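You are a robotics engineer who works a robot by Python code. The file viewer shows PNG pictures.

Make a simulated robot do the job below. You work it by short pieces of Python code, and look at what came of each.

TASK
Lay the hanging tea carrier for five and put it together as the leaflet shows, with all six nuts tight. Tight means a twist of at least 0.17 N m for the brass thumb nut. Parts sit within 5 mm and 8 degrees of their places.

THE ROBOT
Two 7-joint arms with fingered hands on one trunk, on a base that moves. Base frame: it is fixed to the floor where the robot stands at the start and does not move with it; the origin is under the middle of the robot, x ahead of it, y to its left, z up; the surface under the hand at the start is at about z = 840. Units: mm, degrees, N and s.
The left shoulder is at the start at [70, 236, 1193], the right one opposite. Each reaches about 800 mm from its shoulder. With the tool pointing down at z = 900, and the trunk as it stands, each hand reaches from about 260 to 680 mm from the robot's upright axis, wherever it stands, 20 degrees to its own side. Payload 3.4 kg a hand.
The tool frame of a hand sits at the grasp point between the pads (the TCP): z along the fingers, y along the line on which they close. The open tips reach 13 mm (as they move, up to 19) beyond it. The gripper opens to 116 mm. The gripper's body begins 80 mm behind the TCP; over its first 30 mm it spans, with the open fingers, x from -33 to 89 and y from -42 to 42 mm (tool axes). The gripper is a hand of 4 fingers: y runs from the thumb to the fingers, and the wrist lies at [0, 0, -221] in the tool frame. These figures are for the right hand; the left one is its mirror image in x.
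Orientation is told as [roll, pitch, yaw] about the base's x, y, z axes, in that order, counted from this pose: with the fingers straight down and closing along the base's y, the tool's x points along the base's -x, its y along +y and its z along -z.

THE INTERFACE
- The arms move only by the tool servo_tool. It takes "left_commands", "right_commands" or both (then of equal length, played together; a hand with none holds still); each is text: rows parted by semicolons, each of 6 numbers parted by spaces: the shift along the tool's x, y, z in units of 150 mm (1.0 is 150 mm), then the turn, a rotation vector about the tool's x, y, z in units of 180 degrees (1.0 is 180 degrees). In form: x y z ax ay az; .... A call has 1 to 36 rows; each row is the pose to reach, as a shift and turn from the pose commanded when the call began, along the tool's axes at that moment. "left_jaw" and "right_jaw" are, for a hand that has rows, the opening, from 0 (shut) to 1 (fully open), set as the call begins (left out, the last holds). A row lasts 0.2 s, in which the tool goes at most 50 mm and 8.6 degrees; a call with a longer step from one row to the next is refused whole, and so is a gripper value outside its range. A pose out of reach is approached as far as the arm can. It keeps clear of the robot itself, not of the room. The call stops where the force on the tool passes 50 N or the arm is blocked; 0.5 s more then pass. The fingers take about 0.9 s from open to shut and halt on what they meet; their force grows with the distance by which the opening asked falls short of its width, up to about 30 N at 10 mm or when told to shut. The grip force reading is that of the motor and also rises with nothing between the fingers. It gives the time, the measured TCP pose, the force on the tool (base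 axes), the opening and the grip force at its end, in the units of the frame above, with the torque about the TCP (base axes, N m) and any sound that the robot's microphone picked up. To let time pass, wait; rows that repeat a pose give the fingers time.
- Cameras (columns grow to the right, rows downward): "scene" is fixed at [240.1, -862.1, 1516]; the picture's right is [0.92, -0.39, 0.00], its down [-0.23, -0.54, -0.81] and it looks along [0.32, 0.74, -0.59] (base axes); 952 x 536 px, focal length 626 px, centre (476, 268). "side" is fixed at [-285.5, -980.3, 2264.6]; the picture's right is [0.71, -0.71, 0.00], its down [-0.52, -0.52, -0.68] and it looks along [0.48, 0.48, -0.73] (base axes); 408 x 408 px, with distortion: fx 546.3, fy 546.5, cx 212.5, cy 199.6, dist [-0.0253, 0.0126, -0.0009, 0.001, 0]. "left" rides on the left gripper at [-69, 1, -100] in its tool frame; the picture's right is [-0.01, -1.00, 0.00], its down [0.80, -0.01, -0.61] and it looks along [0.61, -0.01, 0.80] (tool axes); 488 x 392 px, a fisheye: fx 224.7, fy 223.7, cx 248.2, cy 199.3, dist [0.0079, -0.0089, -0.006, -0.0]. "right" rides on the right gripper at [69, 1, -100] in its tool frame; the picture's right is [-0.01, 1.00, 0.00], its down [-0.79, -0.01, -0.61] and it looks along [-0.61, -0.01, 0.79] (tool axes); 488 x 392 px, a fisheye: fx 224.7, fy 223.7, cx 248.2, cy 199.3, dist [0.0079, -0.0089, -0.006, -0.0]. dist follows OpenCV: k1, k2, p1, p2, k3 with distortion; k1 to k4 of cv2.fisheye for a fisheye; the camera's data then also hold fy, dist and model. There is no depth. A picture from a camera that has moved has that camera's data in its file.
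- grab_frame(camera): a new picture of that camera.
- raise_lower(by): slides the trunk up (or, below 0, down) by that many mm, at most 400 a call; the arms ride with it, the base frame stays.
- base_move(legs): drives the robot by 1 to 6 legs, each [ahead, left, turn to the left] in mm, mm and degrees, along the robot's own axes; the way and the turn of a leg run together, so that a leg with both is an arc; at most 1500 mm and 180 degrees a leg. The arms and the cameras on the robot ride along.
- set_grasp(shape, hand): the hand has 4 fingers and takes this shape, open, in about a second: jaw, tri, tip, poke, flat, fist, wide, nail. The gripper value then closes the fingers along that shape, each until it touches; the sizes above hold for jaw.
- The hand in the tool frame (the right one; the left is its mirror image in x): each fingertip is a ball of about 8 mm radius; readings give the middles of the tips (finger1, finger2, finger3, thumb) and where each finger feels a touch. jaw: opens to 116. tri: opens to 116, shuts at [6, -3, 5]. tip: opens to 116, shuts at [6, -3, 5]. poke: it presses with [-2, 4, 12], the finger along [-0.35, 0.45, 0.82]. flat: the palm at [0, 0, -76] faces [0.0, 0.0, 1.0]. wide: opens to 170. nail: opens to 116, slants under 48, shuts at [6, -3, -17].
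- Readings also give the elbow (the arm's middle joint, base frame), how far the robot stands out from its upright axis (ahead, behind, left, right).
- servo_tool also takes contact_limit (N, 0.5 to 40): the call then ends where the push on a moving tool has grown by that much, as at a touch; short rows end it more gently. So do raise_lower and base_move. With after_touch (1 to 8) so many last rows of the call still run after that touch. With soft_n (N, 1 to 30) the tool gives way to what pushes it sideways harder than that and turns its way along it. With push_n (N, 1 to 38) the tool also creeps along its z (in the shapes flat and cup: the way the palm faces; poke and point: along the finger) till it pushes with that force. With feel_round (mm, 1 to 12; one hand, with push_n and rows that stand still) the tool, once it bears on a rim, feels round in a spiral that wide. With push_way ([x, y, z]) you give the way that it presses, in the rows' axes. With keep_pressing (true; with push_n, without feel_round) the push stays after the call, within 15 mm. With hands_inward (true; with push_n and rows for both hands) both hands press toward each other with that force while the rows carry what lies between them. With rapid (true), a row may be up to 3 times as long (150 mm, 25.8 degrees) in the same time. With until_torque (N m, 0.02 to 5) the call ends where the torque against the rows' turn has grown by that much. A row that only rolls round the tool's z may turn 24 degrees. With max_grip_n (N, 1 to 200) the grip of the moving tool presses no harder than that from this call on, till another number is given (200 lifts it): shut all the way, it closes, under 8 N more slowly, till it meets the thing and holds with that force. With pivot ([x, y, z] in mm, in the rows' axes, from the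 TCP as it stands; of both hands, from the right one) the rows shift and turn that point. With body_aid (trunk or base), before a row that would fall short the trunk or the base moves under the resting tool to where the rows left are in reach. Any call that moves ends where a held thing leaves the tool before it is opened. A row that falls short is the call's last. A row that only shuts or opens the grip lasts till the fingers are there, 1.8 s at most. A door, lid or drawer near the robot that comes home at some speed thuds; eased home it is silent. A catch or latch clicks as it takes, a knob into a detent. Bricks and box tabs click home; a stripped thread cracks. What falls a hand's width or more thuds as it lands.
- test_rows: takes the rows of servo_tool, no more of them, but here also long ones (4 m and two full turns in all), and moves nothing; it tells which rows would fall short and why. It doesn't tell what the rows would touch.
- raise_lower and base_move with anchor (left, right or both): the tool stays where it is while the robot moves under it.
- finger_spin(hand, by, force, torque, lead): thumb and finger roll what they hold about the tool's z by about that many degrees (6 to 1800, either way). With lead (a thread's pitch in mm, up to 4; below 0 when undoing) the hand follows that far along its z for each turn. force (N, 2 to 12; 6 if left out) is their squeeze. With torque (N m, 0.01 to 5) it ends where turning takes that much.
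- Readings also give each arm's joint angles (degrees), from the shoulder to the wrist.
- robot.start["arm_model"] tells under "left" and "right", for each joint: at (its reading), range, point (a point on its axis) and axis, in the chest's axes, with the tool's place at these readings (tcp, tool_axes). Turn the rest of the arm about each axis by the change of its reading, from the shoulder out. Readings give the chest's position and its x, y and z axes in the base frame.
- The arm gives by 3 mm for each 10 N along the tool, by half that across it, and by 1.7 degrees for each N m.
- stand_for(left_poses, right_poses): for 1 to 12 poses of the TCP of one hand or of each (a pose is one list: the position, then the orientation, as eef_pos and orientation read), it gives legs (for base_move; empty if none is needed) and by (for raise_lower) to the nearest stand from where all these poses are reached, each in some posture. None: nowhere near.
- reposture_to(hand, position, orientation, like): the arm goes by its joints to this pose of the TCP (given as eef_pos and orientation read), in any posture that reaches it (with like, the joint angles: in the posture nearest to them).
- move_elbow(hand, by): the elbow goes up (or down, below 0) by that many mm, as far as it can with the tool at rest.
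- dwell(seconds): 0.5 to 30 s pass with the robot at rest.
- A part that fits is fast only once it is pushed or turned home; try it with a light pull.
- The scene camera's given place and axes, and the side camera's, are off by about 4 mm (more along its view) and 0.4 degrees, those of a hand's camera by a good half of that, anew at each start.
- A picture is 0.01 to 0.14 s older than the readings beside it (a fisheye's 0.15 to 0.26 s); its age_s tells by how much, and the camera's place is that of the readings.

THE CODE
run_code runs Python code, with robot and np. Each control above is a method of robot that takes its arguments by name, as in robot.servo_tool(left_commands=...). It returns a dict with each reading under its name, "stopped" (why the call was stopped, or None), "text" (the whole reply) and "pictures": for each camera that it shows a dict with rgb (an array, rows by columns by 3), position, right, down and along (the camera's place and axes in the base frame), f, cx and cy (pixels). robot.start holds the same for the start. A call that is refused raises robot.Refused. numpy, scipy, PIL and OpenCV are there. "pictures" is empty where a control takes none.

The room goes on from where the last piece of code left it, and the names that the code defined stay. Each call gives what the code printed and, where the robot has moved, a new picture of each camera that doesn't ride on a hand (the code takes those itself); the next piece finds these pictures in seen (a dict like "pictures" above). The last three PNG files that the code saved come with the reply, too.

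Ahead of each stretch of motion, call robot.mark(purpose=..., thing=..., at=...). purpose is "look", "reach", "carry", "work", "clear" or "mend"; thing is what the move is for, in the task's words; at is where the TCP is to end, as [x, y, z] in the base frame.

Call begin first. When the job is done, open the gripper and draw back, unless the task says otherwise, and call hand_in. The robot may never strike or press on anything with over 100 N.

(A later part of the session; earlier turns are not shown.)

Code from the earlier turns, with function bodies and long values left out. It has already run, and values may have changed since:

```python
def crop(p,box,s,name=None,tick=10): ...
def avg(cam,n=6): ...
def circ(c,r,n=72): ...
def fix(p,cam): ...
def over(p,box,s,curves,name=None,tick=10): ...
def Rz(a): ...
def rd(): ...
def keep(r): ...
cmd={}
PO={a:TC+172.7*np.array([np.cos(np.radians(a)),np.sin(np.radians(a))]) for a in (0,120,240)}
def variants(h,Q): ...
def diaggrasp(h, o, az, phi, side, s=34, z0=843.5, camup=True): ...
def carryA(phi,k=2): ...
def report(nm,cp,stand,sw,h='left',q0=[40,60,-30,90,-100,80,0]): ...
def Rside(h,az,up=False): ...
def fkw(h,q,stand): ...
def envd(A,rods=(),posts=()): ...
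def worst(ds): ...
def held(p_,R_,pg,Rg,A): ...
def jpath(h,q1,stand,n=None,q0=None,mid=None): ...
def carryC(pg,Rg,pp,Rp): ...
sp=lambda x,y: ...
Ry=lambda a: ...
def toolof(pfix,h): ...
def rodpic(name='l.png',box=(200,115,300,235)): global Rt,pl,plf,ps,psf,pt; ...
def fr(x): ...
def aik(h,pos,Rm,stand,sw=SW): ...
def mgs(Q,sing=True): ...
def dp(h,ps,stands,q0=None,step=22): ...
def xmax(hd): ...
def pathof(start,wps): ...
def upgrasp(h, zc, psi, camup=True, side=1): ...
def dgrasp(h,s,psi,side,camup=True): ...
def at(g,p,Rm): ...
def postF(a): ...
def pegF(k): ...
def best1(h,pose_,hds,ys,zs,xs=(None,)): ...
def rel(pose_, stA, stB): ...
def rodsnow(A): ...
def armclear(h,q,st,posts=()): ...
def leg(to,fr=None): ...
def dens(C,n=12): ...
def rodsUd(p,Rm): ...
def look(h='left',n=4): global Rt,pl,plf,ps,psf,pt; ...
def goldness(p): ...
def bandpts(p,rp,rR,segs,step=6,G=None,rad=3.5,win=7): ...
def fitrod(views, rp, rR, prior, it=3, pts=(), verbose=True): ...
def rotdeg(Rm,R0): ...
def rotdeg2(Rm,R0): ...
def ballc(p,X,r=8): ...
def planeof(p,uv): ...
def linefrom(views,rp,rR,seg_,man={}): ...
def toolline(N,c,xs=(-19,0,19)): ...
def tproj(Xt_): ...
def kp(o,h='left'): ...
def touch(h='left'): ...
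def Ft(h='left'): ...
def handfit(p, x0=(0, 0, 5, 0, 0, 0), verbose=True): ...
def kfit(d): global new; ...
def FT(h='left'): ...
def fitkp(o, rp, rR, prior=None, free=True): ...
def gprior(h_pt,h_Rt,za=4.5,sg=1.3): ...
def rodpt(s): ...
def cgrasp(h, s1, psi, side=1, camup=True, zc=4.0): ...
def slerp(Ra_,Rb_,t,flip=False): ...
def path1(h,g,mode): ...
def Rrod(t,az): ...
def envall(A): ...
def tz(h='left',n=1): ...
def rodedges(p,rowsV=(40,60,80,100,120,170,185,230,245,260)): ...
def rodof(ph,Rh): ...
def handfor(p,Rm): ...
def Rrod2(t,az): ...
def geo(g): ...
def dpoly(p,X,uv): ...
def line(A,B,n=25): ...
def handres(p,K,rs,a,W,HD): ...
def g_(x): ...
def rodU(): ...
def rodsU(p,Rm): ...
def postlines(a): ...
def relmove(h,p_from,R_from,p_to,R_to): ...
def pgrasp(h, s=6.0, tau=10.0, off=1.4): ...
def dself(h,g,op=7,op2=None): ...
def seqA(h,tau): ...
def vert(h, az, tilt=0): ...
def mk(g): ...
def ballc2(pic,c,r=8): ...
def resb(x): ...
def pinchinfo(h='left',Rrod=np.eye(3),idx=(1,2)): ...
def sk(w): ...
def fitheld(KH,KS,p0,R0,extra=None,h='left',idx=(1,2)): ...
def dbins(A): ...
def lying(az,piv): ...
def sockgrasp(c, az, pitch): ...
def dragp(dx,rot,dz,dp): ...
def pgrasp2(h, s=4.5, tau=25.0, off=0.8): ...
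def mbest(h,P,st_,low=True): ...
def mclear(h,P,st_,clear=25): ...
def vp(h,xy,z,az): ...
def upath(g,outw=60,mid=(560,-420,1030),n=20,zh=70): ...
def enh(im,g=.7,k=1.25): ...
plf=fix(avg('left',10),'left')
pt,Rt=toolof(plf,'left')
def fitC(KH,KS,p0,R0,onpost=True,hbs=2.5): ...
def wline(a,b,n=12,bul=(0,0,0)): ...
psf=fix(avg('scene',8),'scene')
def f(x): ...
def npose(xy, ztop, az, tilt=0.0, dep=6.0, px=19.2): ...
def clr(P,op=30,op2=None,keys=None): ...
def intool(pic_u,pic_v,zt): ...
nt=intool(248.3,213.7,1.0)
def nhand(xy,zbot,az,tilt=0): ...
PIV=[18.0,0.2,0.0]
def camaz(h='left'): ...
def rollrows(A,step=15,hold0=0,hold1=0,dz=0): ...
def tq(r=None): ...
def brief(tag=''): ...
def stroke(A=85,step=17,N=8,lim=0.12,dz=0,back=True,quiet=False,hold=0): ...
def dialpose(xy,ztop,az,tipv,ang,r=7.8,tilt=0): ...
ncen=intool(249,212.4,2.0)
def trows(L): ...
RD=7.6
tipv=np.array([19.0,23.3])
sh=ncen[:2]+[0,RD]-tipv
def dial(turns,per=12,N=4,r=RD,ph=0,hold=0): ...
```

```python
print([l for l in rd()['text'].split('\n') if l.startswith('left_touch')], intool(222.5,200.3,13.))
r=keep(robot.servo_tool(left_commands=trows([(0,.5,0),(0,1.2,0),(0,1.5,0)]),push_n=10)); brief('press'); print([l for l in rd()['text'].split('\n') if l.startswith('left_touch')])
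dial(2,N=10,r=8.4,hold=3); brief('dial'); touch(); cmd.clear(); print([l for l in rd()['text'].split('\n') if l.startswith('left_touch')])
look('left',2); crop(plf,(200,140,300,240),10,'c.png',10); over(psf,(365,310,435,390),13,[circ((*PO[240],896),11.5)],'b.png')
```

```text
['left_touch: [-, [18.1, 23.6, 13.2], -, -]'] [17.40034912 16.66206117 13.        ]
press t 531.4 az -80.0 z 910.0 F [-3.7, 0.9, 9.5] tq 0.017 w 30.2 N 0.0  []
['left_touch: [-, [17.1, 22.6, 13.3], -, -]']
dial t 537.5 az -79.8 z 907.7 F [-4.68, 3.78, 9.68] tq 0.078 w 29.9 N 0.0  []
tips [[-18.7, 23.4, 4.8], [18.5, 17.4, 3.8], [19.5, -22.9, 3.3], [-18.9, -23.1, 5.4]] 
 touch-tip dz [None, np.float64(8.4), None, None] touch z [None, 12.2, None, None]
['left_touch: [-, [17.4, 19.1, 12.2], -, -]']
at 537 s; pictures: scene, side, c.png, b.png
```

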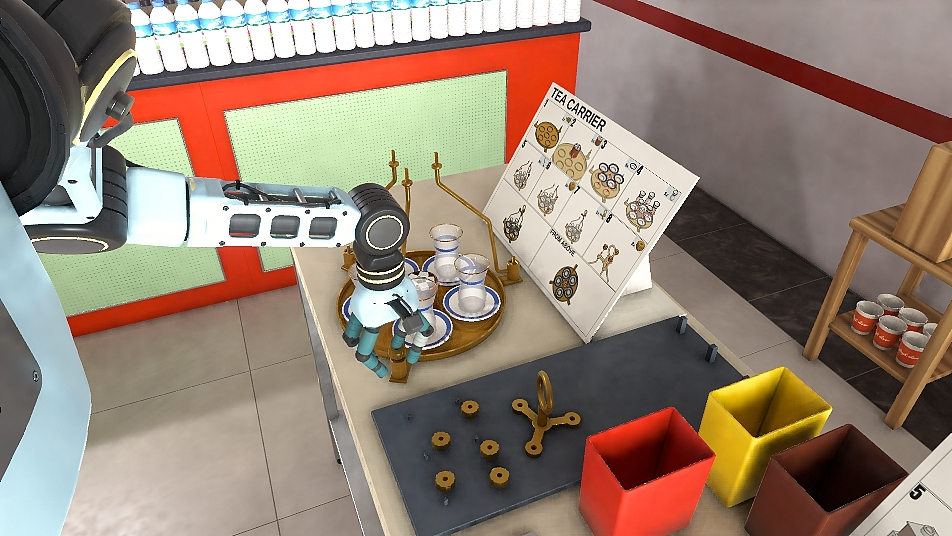

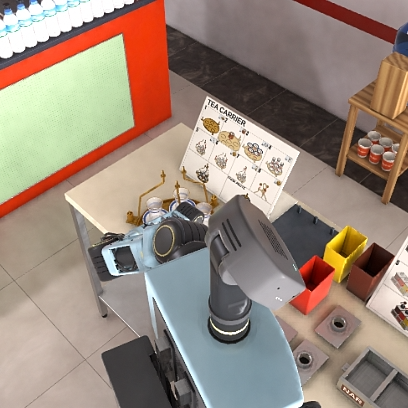

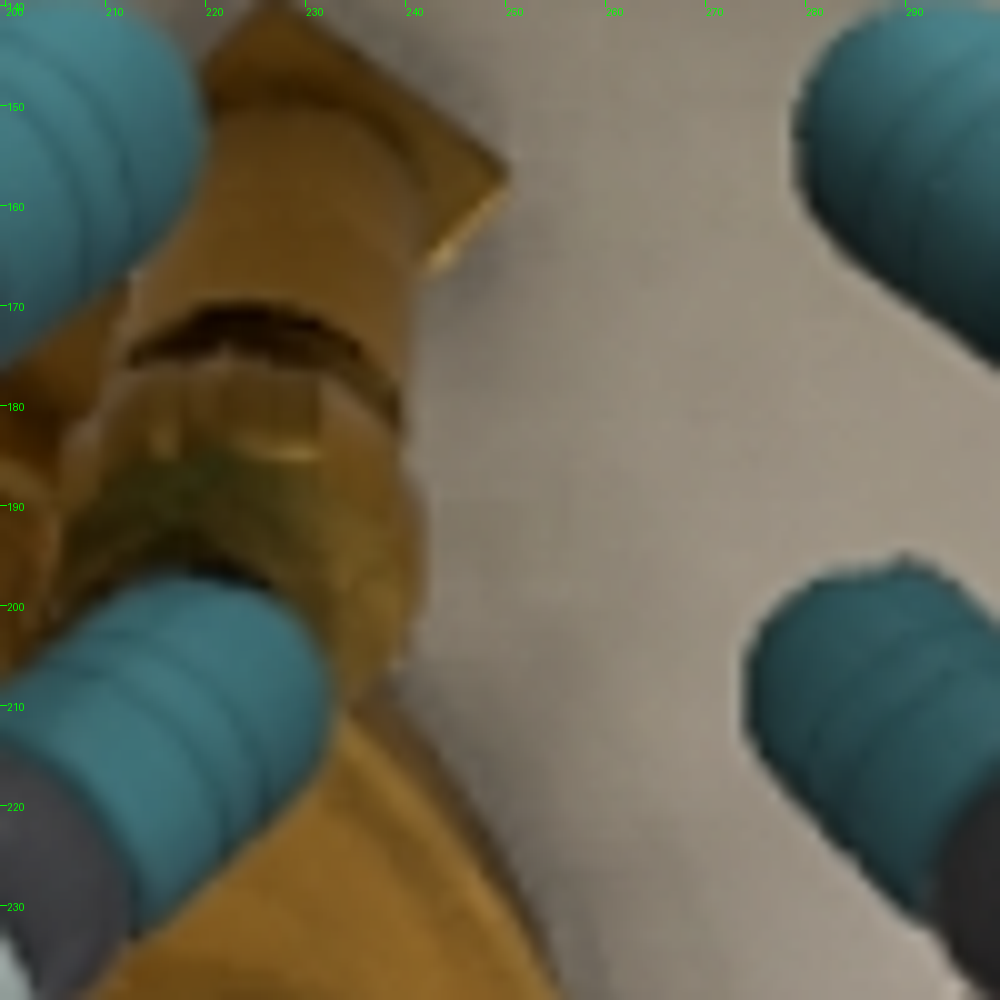

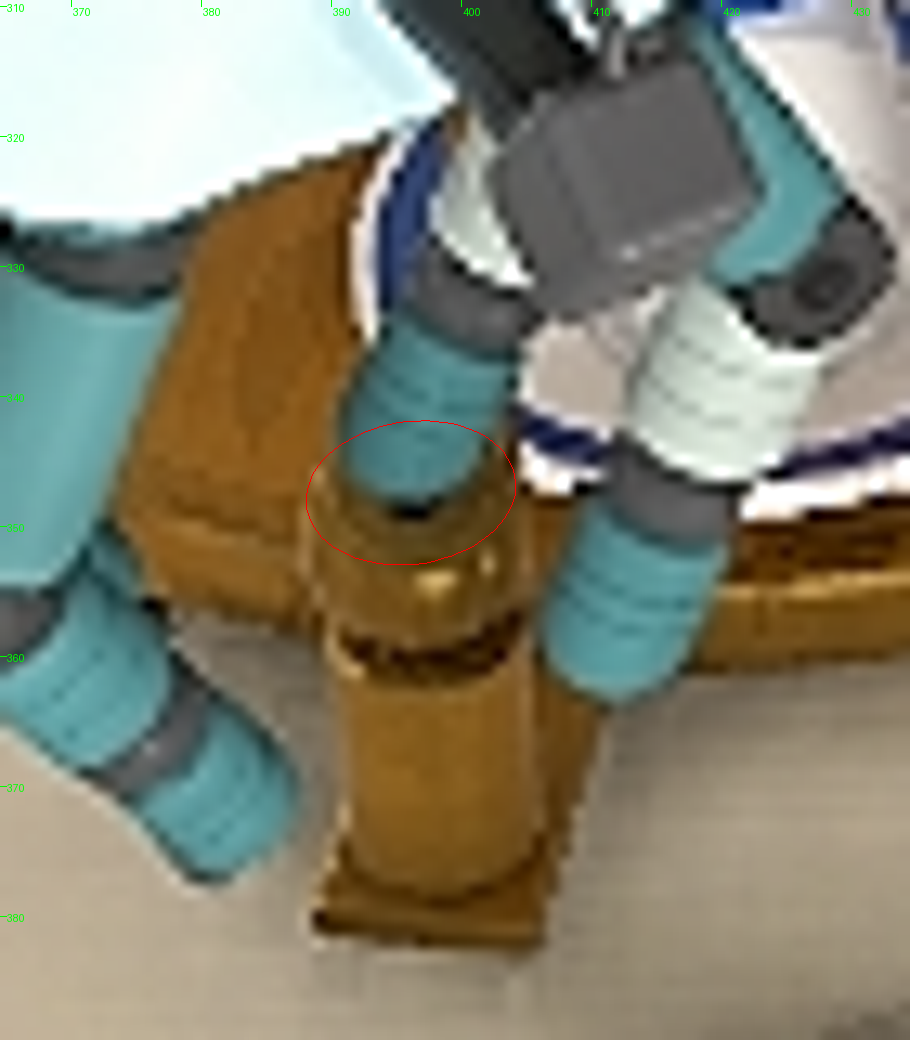

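```python
r=keep(robot.servo_tool(left_commands=trows([(0,0,-4),(0.3,3,-7.5),(0.8,9,-7.5),(1.16,14.1,-6),(1.16,14.1,-2),(1.16,14.1,3),(1.16,14.1,7.5),(1.16,14.1,7.5),(1.16,14.1,7.5)]))); brief('down'); cmd.clear()
def hole(pic,u0=249,v0=212,R=9):
    a=pic['rgb'].astype(float).sum(2); u0,v0=int(round(u0)),int(round(v0)); w=a[v0-R:v0+R+1,u0-R:u0+R+1]
    from scipy import ndimage as ni
    th=(np.median(w)+w.min())/2; lab,n=ni.label(w<th); best=None
    for k in range(1,n+1):
        m=lab==k
        if m[0].any() or m[-1].any() or m[:,0].any() or m[:,-1].any() or m.sum()<15: continue
        wt=np.clip(np.median(w)-w,0,None)*ni.binary_dilation(m); cy,cx=ni.center_of_mass(wt); c=(u0-R+cx,v0-R+cy,m.sum())
        if best is None or c[2]>best[2]: best=c
    return best
look('left',2); print(hole(plf,R=12),pt); crop(plf,(200,140,300,240),10,'a.png',10)
```

```text
down t 539.4 az -80.1 z 897.4 F [0.09, 0.16, -0.22] tq -0.018 w 30.2 N 0.1  []
(np.float64(248.40466855660776), np.float64(208.81096567947404), np.int64(63)) [ 392.74399401 -222.82380011  897.10178466]
at 539 s; pictures: scene, side, a.png
```

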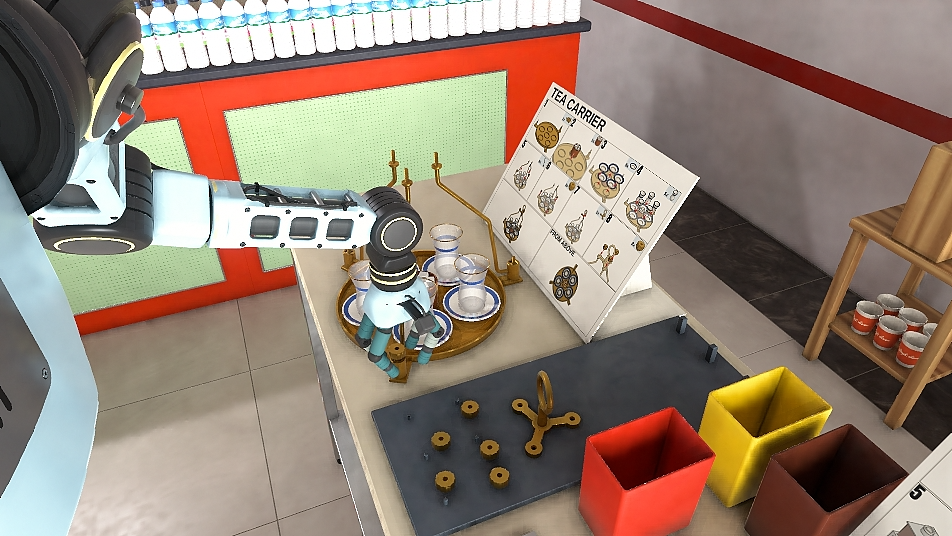

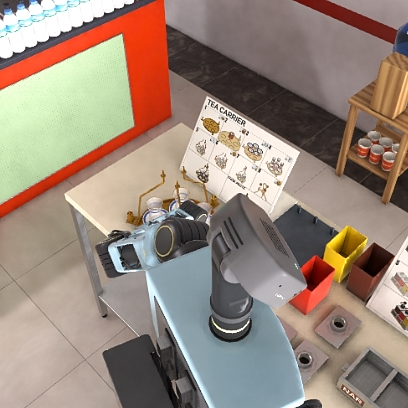

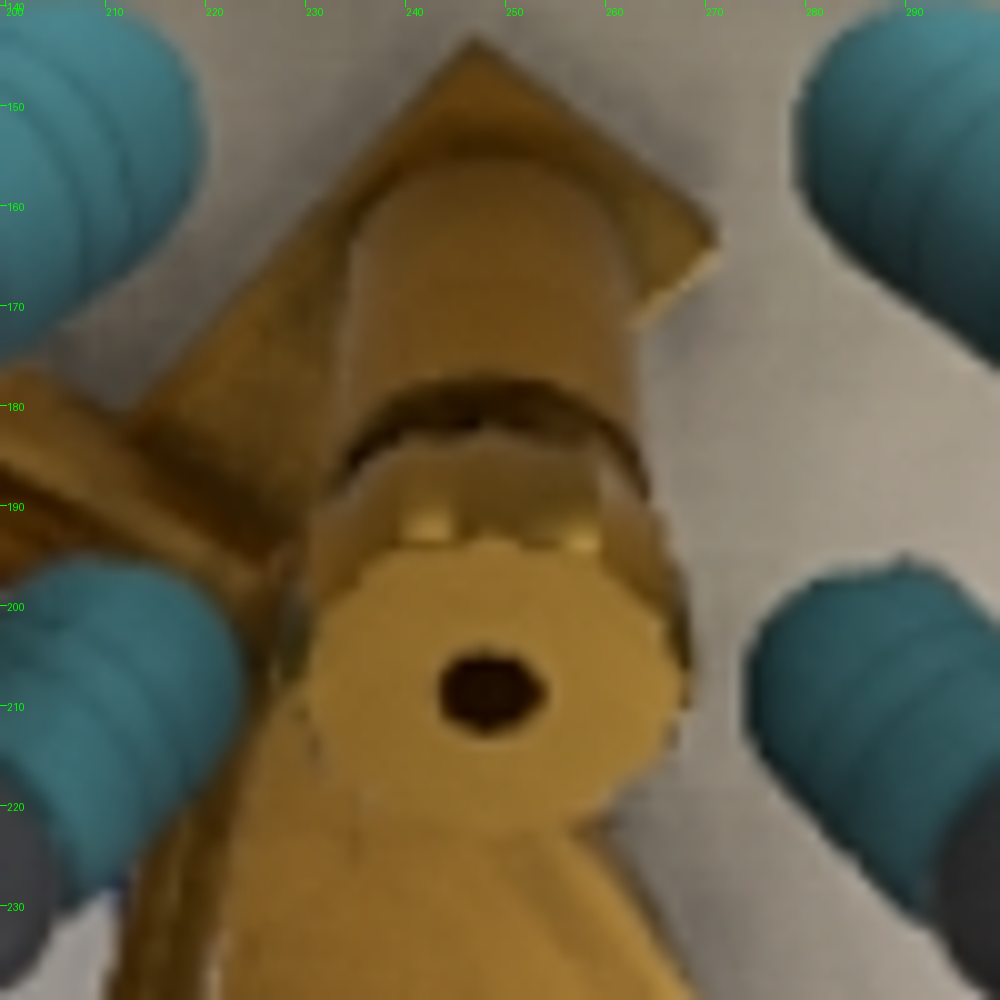

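```python
def rr(A,step,lead=1,hold=0,d=(0,0,0),dz_end=None):
    n=max(1,int(np.ceil(abs(A)/step-1e-6))); w=np.r_[.6,np.ones(n-1),.5] if n>=3 else np.ones(n); a=np.r_[[np.sign(A)*.3]*lead,np.cumsum(w)/w.sum()*A]; a=np.r_[a,[A]*hold]
    return '; '.join('%.5f %.5f %.5f 0 0 %.5f'%(*(np.array(d)*min(1,abs(v/A)*1.5)/150),v/180) for v in a)
def stroke(A=100,step=22,op=15,lim=0.14,d=(0,0,.28),back=True,quiet=False,hold=0,opn=29,Ab=None):
    r=keep(robot.servo_tool(left_commands=rr(A,step,lead=2),pivot=PIV,left_jaw=op/116,max_grip_n=200,until_torque=lim,rapid=step>8.6)); stopped=r['stopped']
    if not quiet or stopped: brief('turn')
    cmd.clear()
    if stopped: return False
    if back:
        r=keep(robot.servo_tool(left_commands=rr(-(Ab or A),24,lead=1,hold=hold,d=d),pivot=PIV,left_jaw=opn/116,rapid=True))
        if r['stopped']: brief('back')
    return not r['stopped']
r=keep(robot.servo_tool(left_commands='%.5f 0 %.5f 0 0 %.5f'%(-1.5/150,2/150,-7/180),pivot=PIV)); brief('adj')
for i in range(8):
    if not stroke(hold=2 if i==7 else 0): break
brief('end'); look('left',2); print(hole(plf,R=12),pt); crop(plf,(200,140,300,240),10,'a.png',10); over(psf,(365,310,435,390),13,[circ((*PO[240],896),11.5)],'b.png')
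```

```text
adj t 540.2 az -73.2 z 895.2 F [-0.1, 0.3, -0.2] tq 0.01 w 30.2 N 0.0  []
turn t 542.4 az -172.8 z 896.7 F [-2.2, 1.2, 1.9] tq 0.064 w 13.6 N 0.0  []
turn t 546.5 az -173.0 z 894.9 F [-1.7, 1.7, -1.2] tq 0.026 w 15.5 N 0.0  []
turn t 550.8 az -173.0 z 893.3 F [-1.9, 0.7, 0.4] tq 0.054 w 14.4 N 0.0  []
turn t 555.2 az -172.9 z 894.0 F [-0.9, 1.4, 2.1] tq 0.003 w 15.4 N 0.0  []
turn t 559.3 az -173.0 z 893.6 F [-0.7, 0.7, 1.0] tq 0.026 w 15.1 N 0.0  []
turn t 563.5 az -173.1 z 892.8 F [-2.0, 1.9, -0.1] tq -0.008 w 15.6 N 0.1  []
turn t 567.6 az -172.9 z 892.2 F [-1.4, 1.2, 1.4] tq 0.036 w 14.2 N 0.1  []
turn t 571.7 az -172.8 z 892.5 F [-1.4, 2.5, 1.9] tq 0.012 w 14.4 N 0.0  []
end t 573.7 az -73.0 z 891.3 F [0.09, 0.34, -0.03] tq 0.013 w 29.0 N 0.0  []
(np.float64(248.98902368573079), np.float64(217.0159445407279), np.int64(64)) [ 395.25397245 -225.61765837  891.26319032]
at 574 s; pictures: scene, side, a.png, b.png
```

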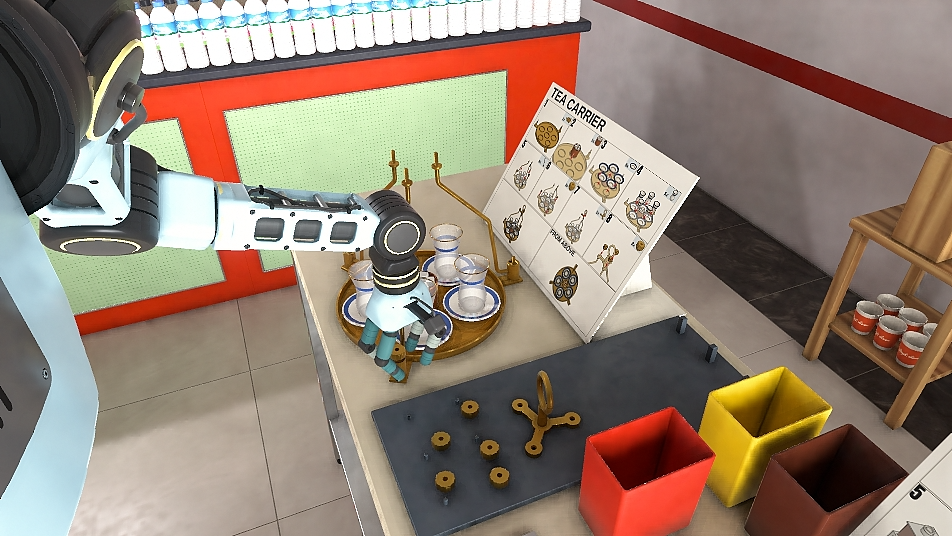

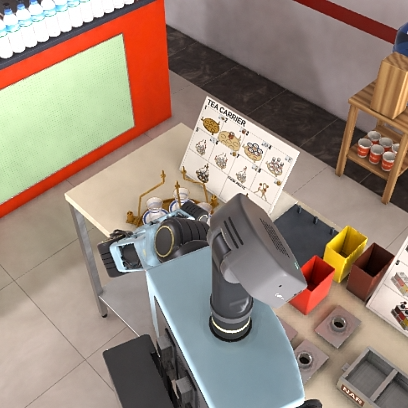

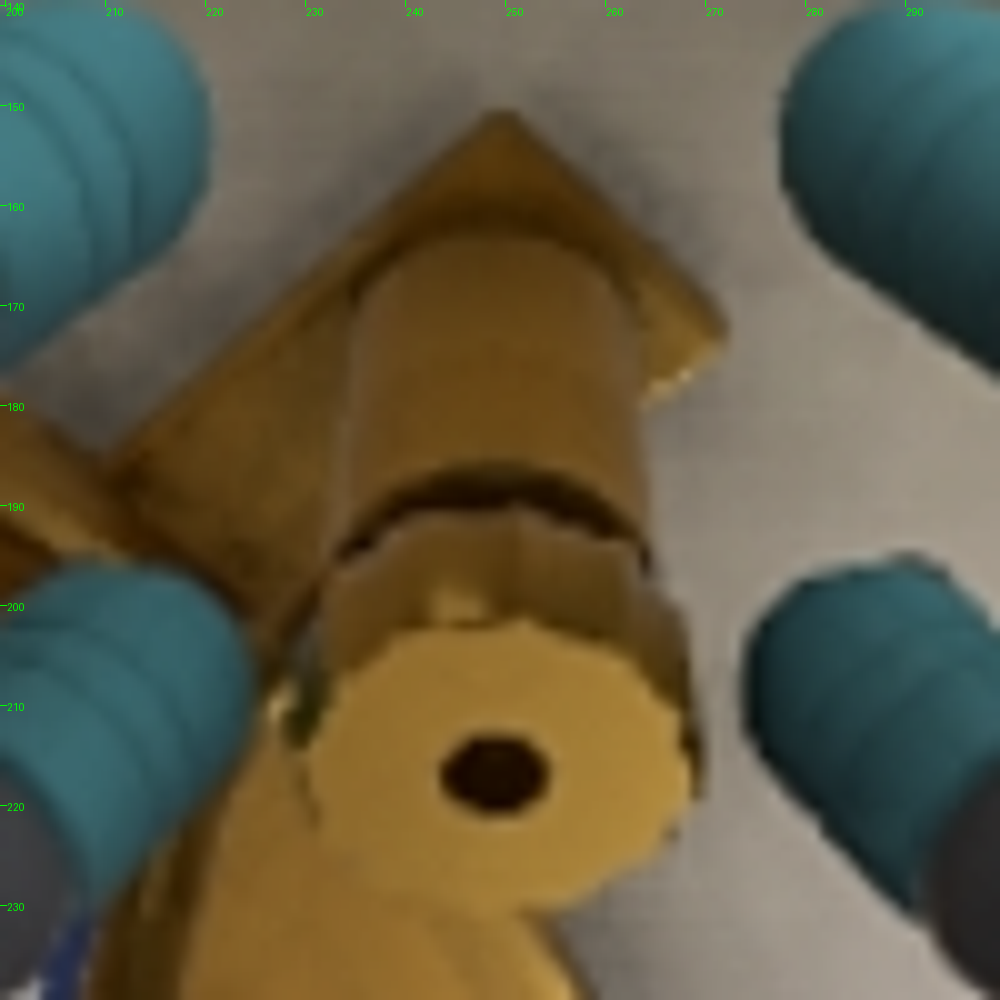

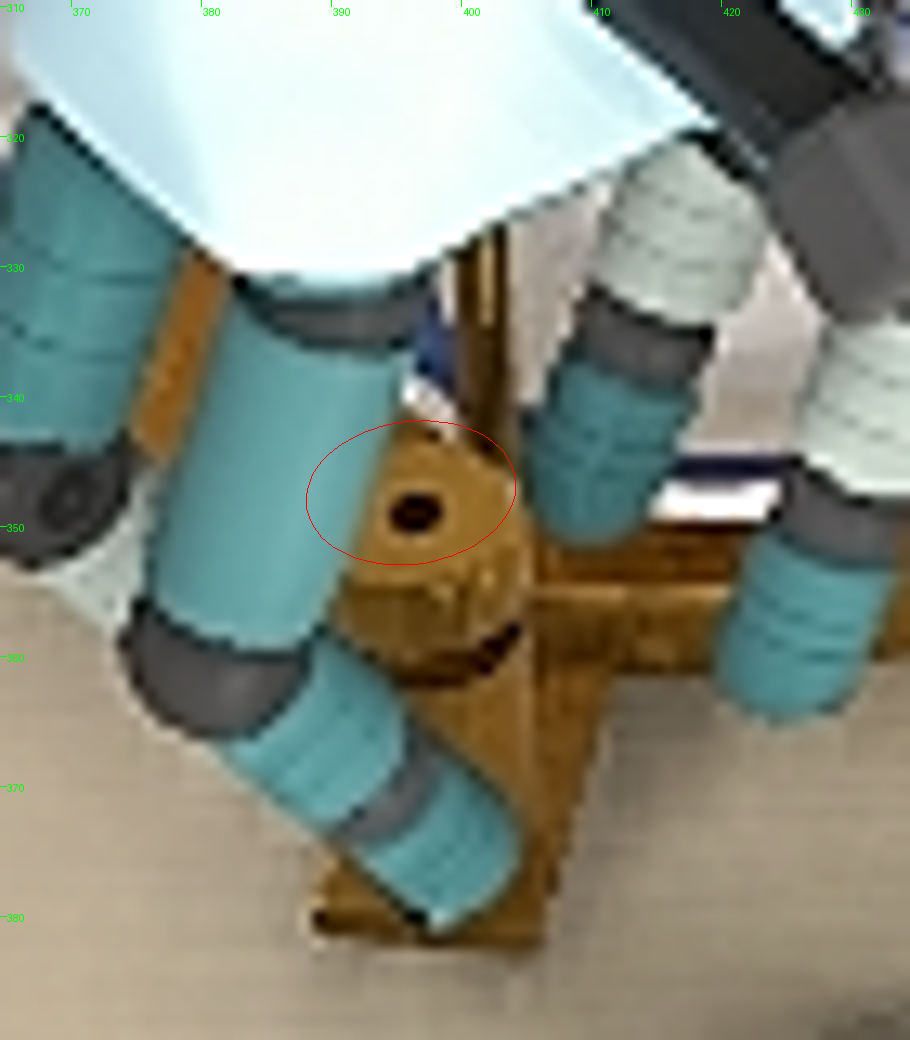

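```python
def schole(u0,v0,n=4):
    p=fix(avg('scene',n),'scene'); a=p['rgb'].astype(float).sum(2); u0,v0=int(round(u0)),int(round(v0)); w=a[v0-3:v0+4,u0-3:u0+4]; wt=np.clip(np.percentile(w,60)*.8-w,0,None); yy,xx=np.mgrid[-3:4,-3:4]
    return round(u0+(wt*xx).sum()/wt.sum(),2),round(v0+(wt*yy).sum()/wt.sum(),2)
print(schole(396.5,349))
for i in range(10):
    if not stroke(op=11,d=(0,0,.1),hold=2 if i==9 else 0): break
brief('end'); look('left',2); print(hole(plf,249,215,R=12),pt,schole(396.5,350)); crop(plf,(200,140,300,240),10,'a.png',10); over(psf,(365,310,435,390),13,[circ((*PO[240],896),11.5)],'b.png')
```

```text
(np.float64(396.51), np.float64(349.01))
turn t 575.9 az -173.2 z 891.3 F [-1.2, 1.4, -0.9] tq 0.033 w 15.4 N 13.6  []
turn t 580.0 az -173.2 z 891.8 F [-1.8, -0.2, -0.6] tq 0.05 w 15.5 N 14.1  []
turn t 584.3 az -173.1 z 890.9 F [-1.5, 2.4, -1.1] tq 0.034 w 15.0 N 11.9  []
turn t 588.6 az -171.4 z 891.2 F [-0.3, -1.1, -1.8] tq 0.179 w 14.9 N 10.5 STOP stopped in row 8 (left hand): the torque grew by the amount asked; the []
end t 588.6 az -171.4 z 891.2 F [-0.3, -1.1, -1.8] tq 0.179 w 14.9 N 10.5 STOP stopped in row 8 (left hand): the torque grew by the amount asked; the []
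(np.float64(249.42207588585762), np.float64(216.39542176230793), np.int64(60)) [ 371.51614689 -207.9039866   892.52924127] (np.float64(396.55), np.float64(349.38))
at 589 s; pictures: scene, side, a.png, b.png
```

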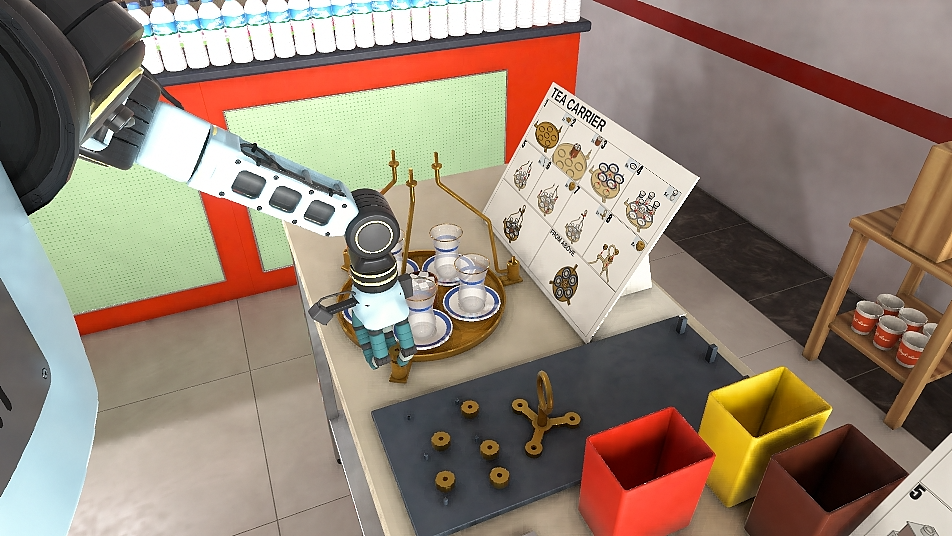

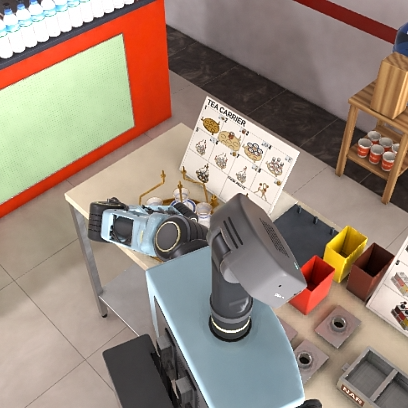

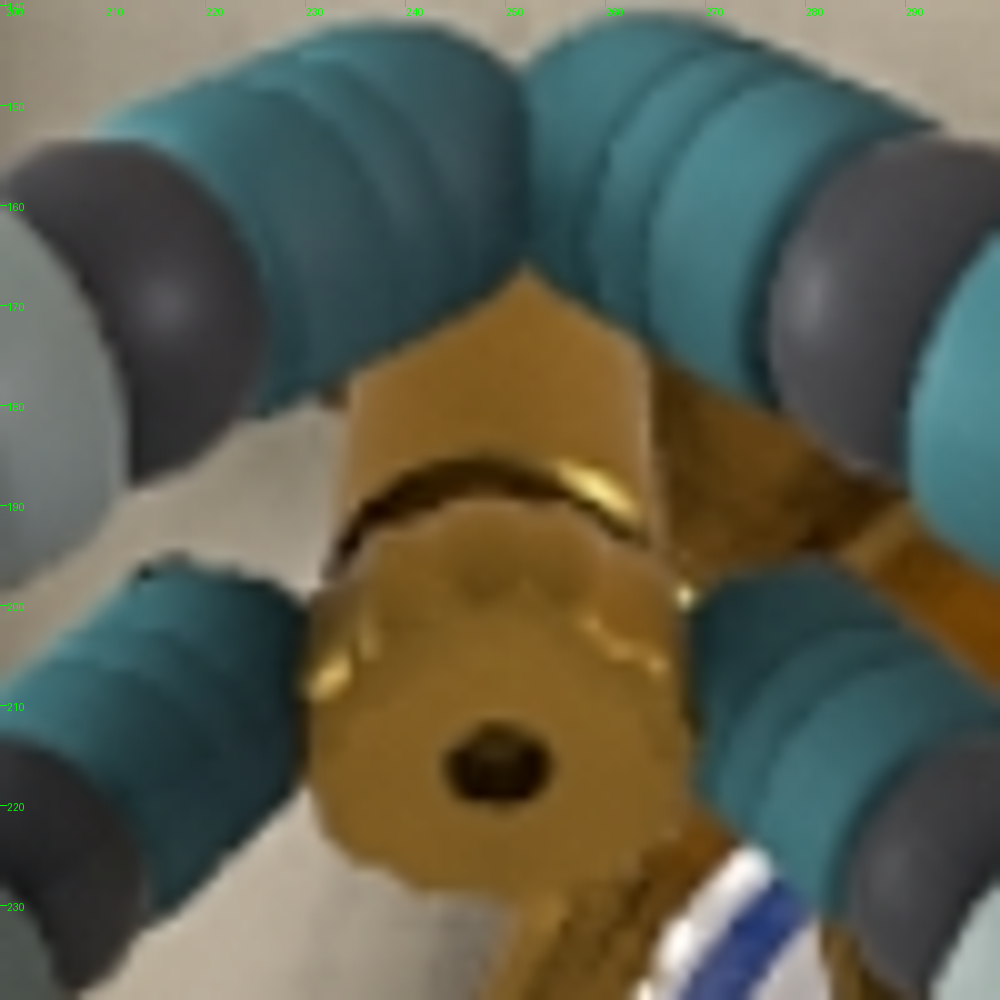

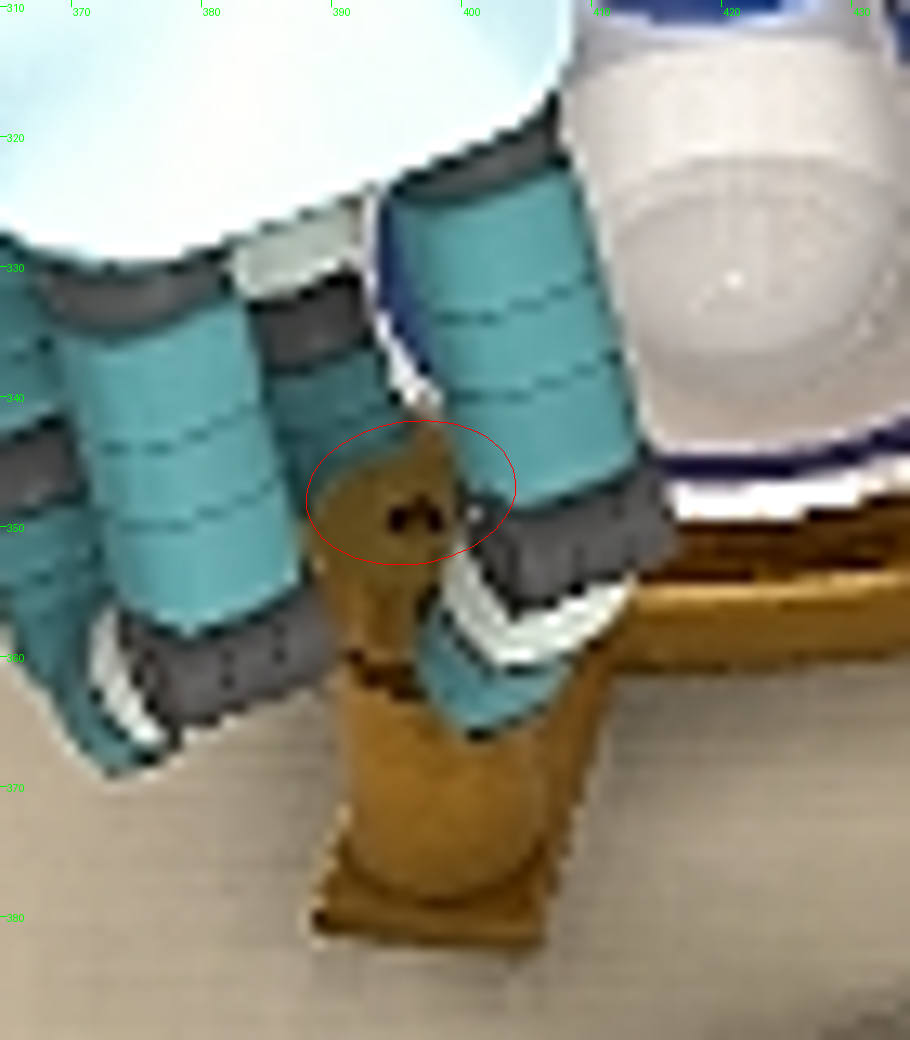

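```python
psf=fix(avg('scene',4),'scene'); sd8=fix(avg('side',4),'side')
cur=sum([rodsUd(np.array([*PO[a],844.]),Rz(a)) for a in (0,120,240)],[])
over(psf,(375,140,455,280),7.5,cur,'a.png',10); over(sd8,(140,150,225,235),11,cur,'b.png',10); crop(plf,(170,150,400,330),4.5,'c.png')
touch(); print(rd()['text'])
```

```text
tips [[-19.2, 4.9, 0.1], [18.7, 17.1, 3.8], [19.6, -17.5, 4.0], [-19.3, -6.7, 1.0]] 
 touch-tip dz [None, np.float64(-0.3), np.float64(0.3), None] touch z [None, 3.5, 4.3, None]
time: 588.6
left_eef_pos: [371.6, -208.7, 891.2]
left_orientation: [0.4, 0.2, -171.4]
left_ft_force: [-0.3, -1.1, -1.8]
left_wrist_torque: [-0.01, 0.01, 0.16]
left_grip_width: 14.9
left_finger_force: 10.5
left_shape: tip
left_fingertips: [[-19.2, 4.9, 0.1], [18.7, 17.1, 3.8], [19.6, -17.5, 4.0], [-19.3, -6.7, 1.0]]
left_touch: [-, [16.8, 12.5, 3.5], [20.0, -12.0, 4.3], -]
left_joint angles: [-49.0, 53.7, 17.4, 86.5, 64.6, -53.9, -78.5]
left_elbow: [130.9, -221.5, 1302.8]
right_eef_pos: [274.8, -1055.3, 1406.0]
right_orientation: [0.0, 0.0, -19.3]
right_ft_force: [0.4, 0.5, 0.5]
right_wrist_torque: [-0.01, -0.01, 0.01]
right_grip_width: 0.0
right_finger_force: 0.0
right_shape: flat
right_fingertips: [[19.2, 31.2, 15.2], [-19.1, 10.2, 13.0], [-19.5, -10.1, 13.5], [19.4, 21.5, 2.3]]
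right_joint angles: [-5.5, 133.0, 25.9, 111.3, -44.1, 88.2, 123.0]
right_elbow: [-25.6, -1108.3, 1618.5]
left joints allow a turn about the tool's z of: [100.0, -360.0]
trunk travel left (down, up): [-931.0, 9.0]
robot x, y, heading: [5.2, -668.9, -19.1]
stands out: [431.0, 263.0, 616.0, 504.0]
chest position: [6.8, -666.3, 1424.2]
chest axes: [[0.9443, -0.3291, -0.0011], [0.3291, 0.9443, -0.0007], [0.0013, 0.0003, 1.0]]
stops so far: 1
stopped in row 8 (left hand): the torque grew by the amount asked; the commanded pose is now the measured one
at 589 s; pictures: a.png, b.png, c.png
```

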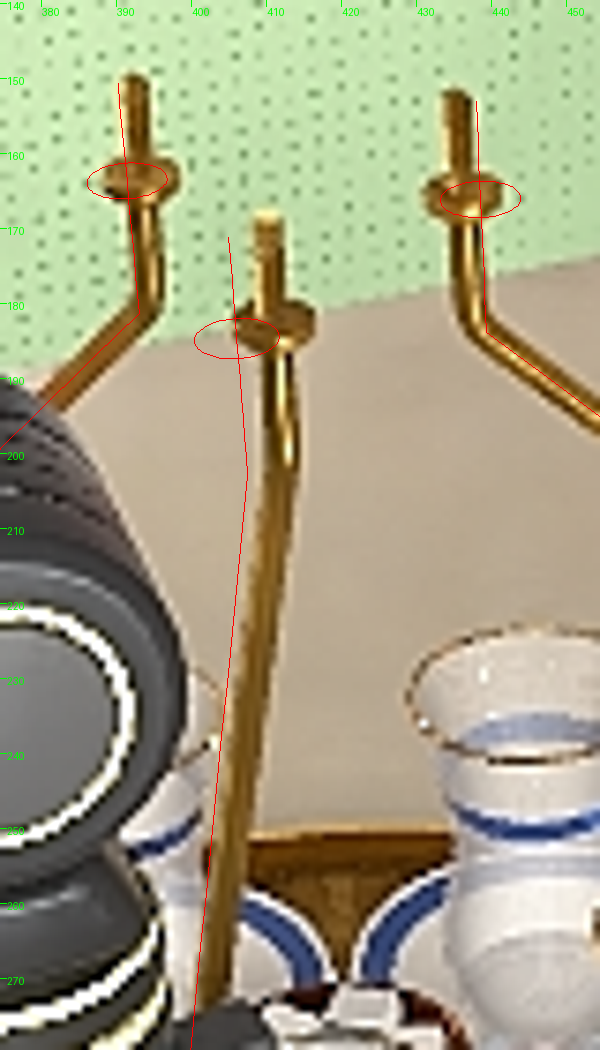

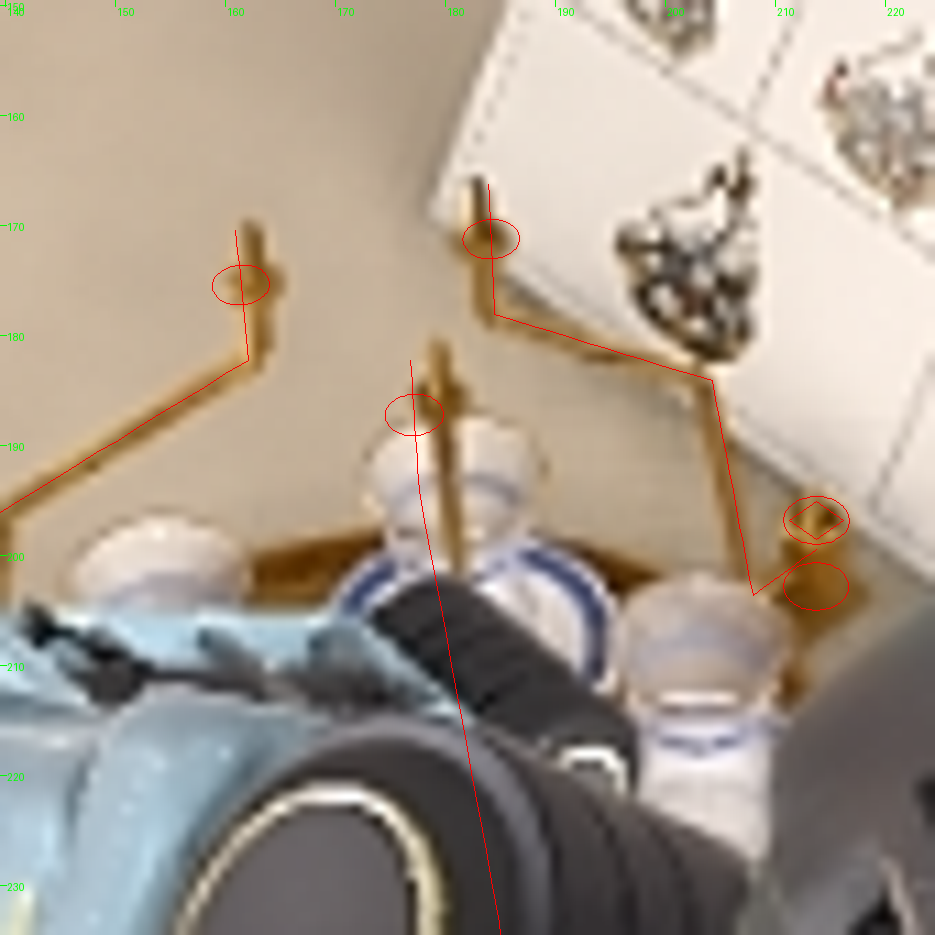

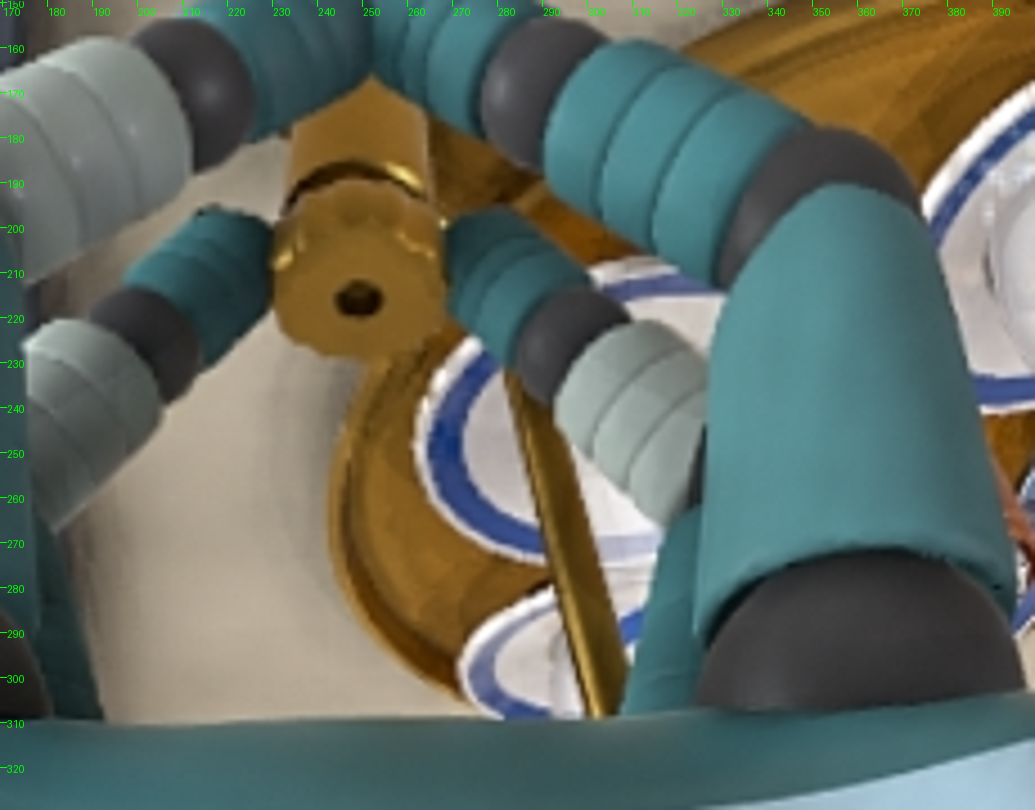

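```python
r=keep(robot.servo_tool(left_commands=rr(-75,20,lead=2,hold=2),pivot=PIV,left_jaw=29/116,rapid=True)); brief('back'); cmd.clear()
look('left',4); sd8=fix(avg('side',4),'side'); print(hole(plf,249,215,R=12),pt)
over(psf,(375,140,455,280),7.5,cur,'a.png',10); crop(plf,(200,140,300,240),10,'c.png',10); enh(crop(psf,(380,335,420,385),20,None,5)).save('b.png')
```

```text
back t 591.0 az -96.5 z 890.6 F [0.1, -0.04, -0.06] tq -0.038 w 29.6 N 0.0  []
(np.float64(248.21981308411216), np.float64(215.9908785046729), np.int64(62)) [ 388.12536592 -225.17673658  891.71118618]
at 591 s; pictures: scene, side, a.png, c.png, b.png
```

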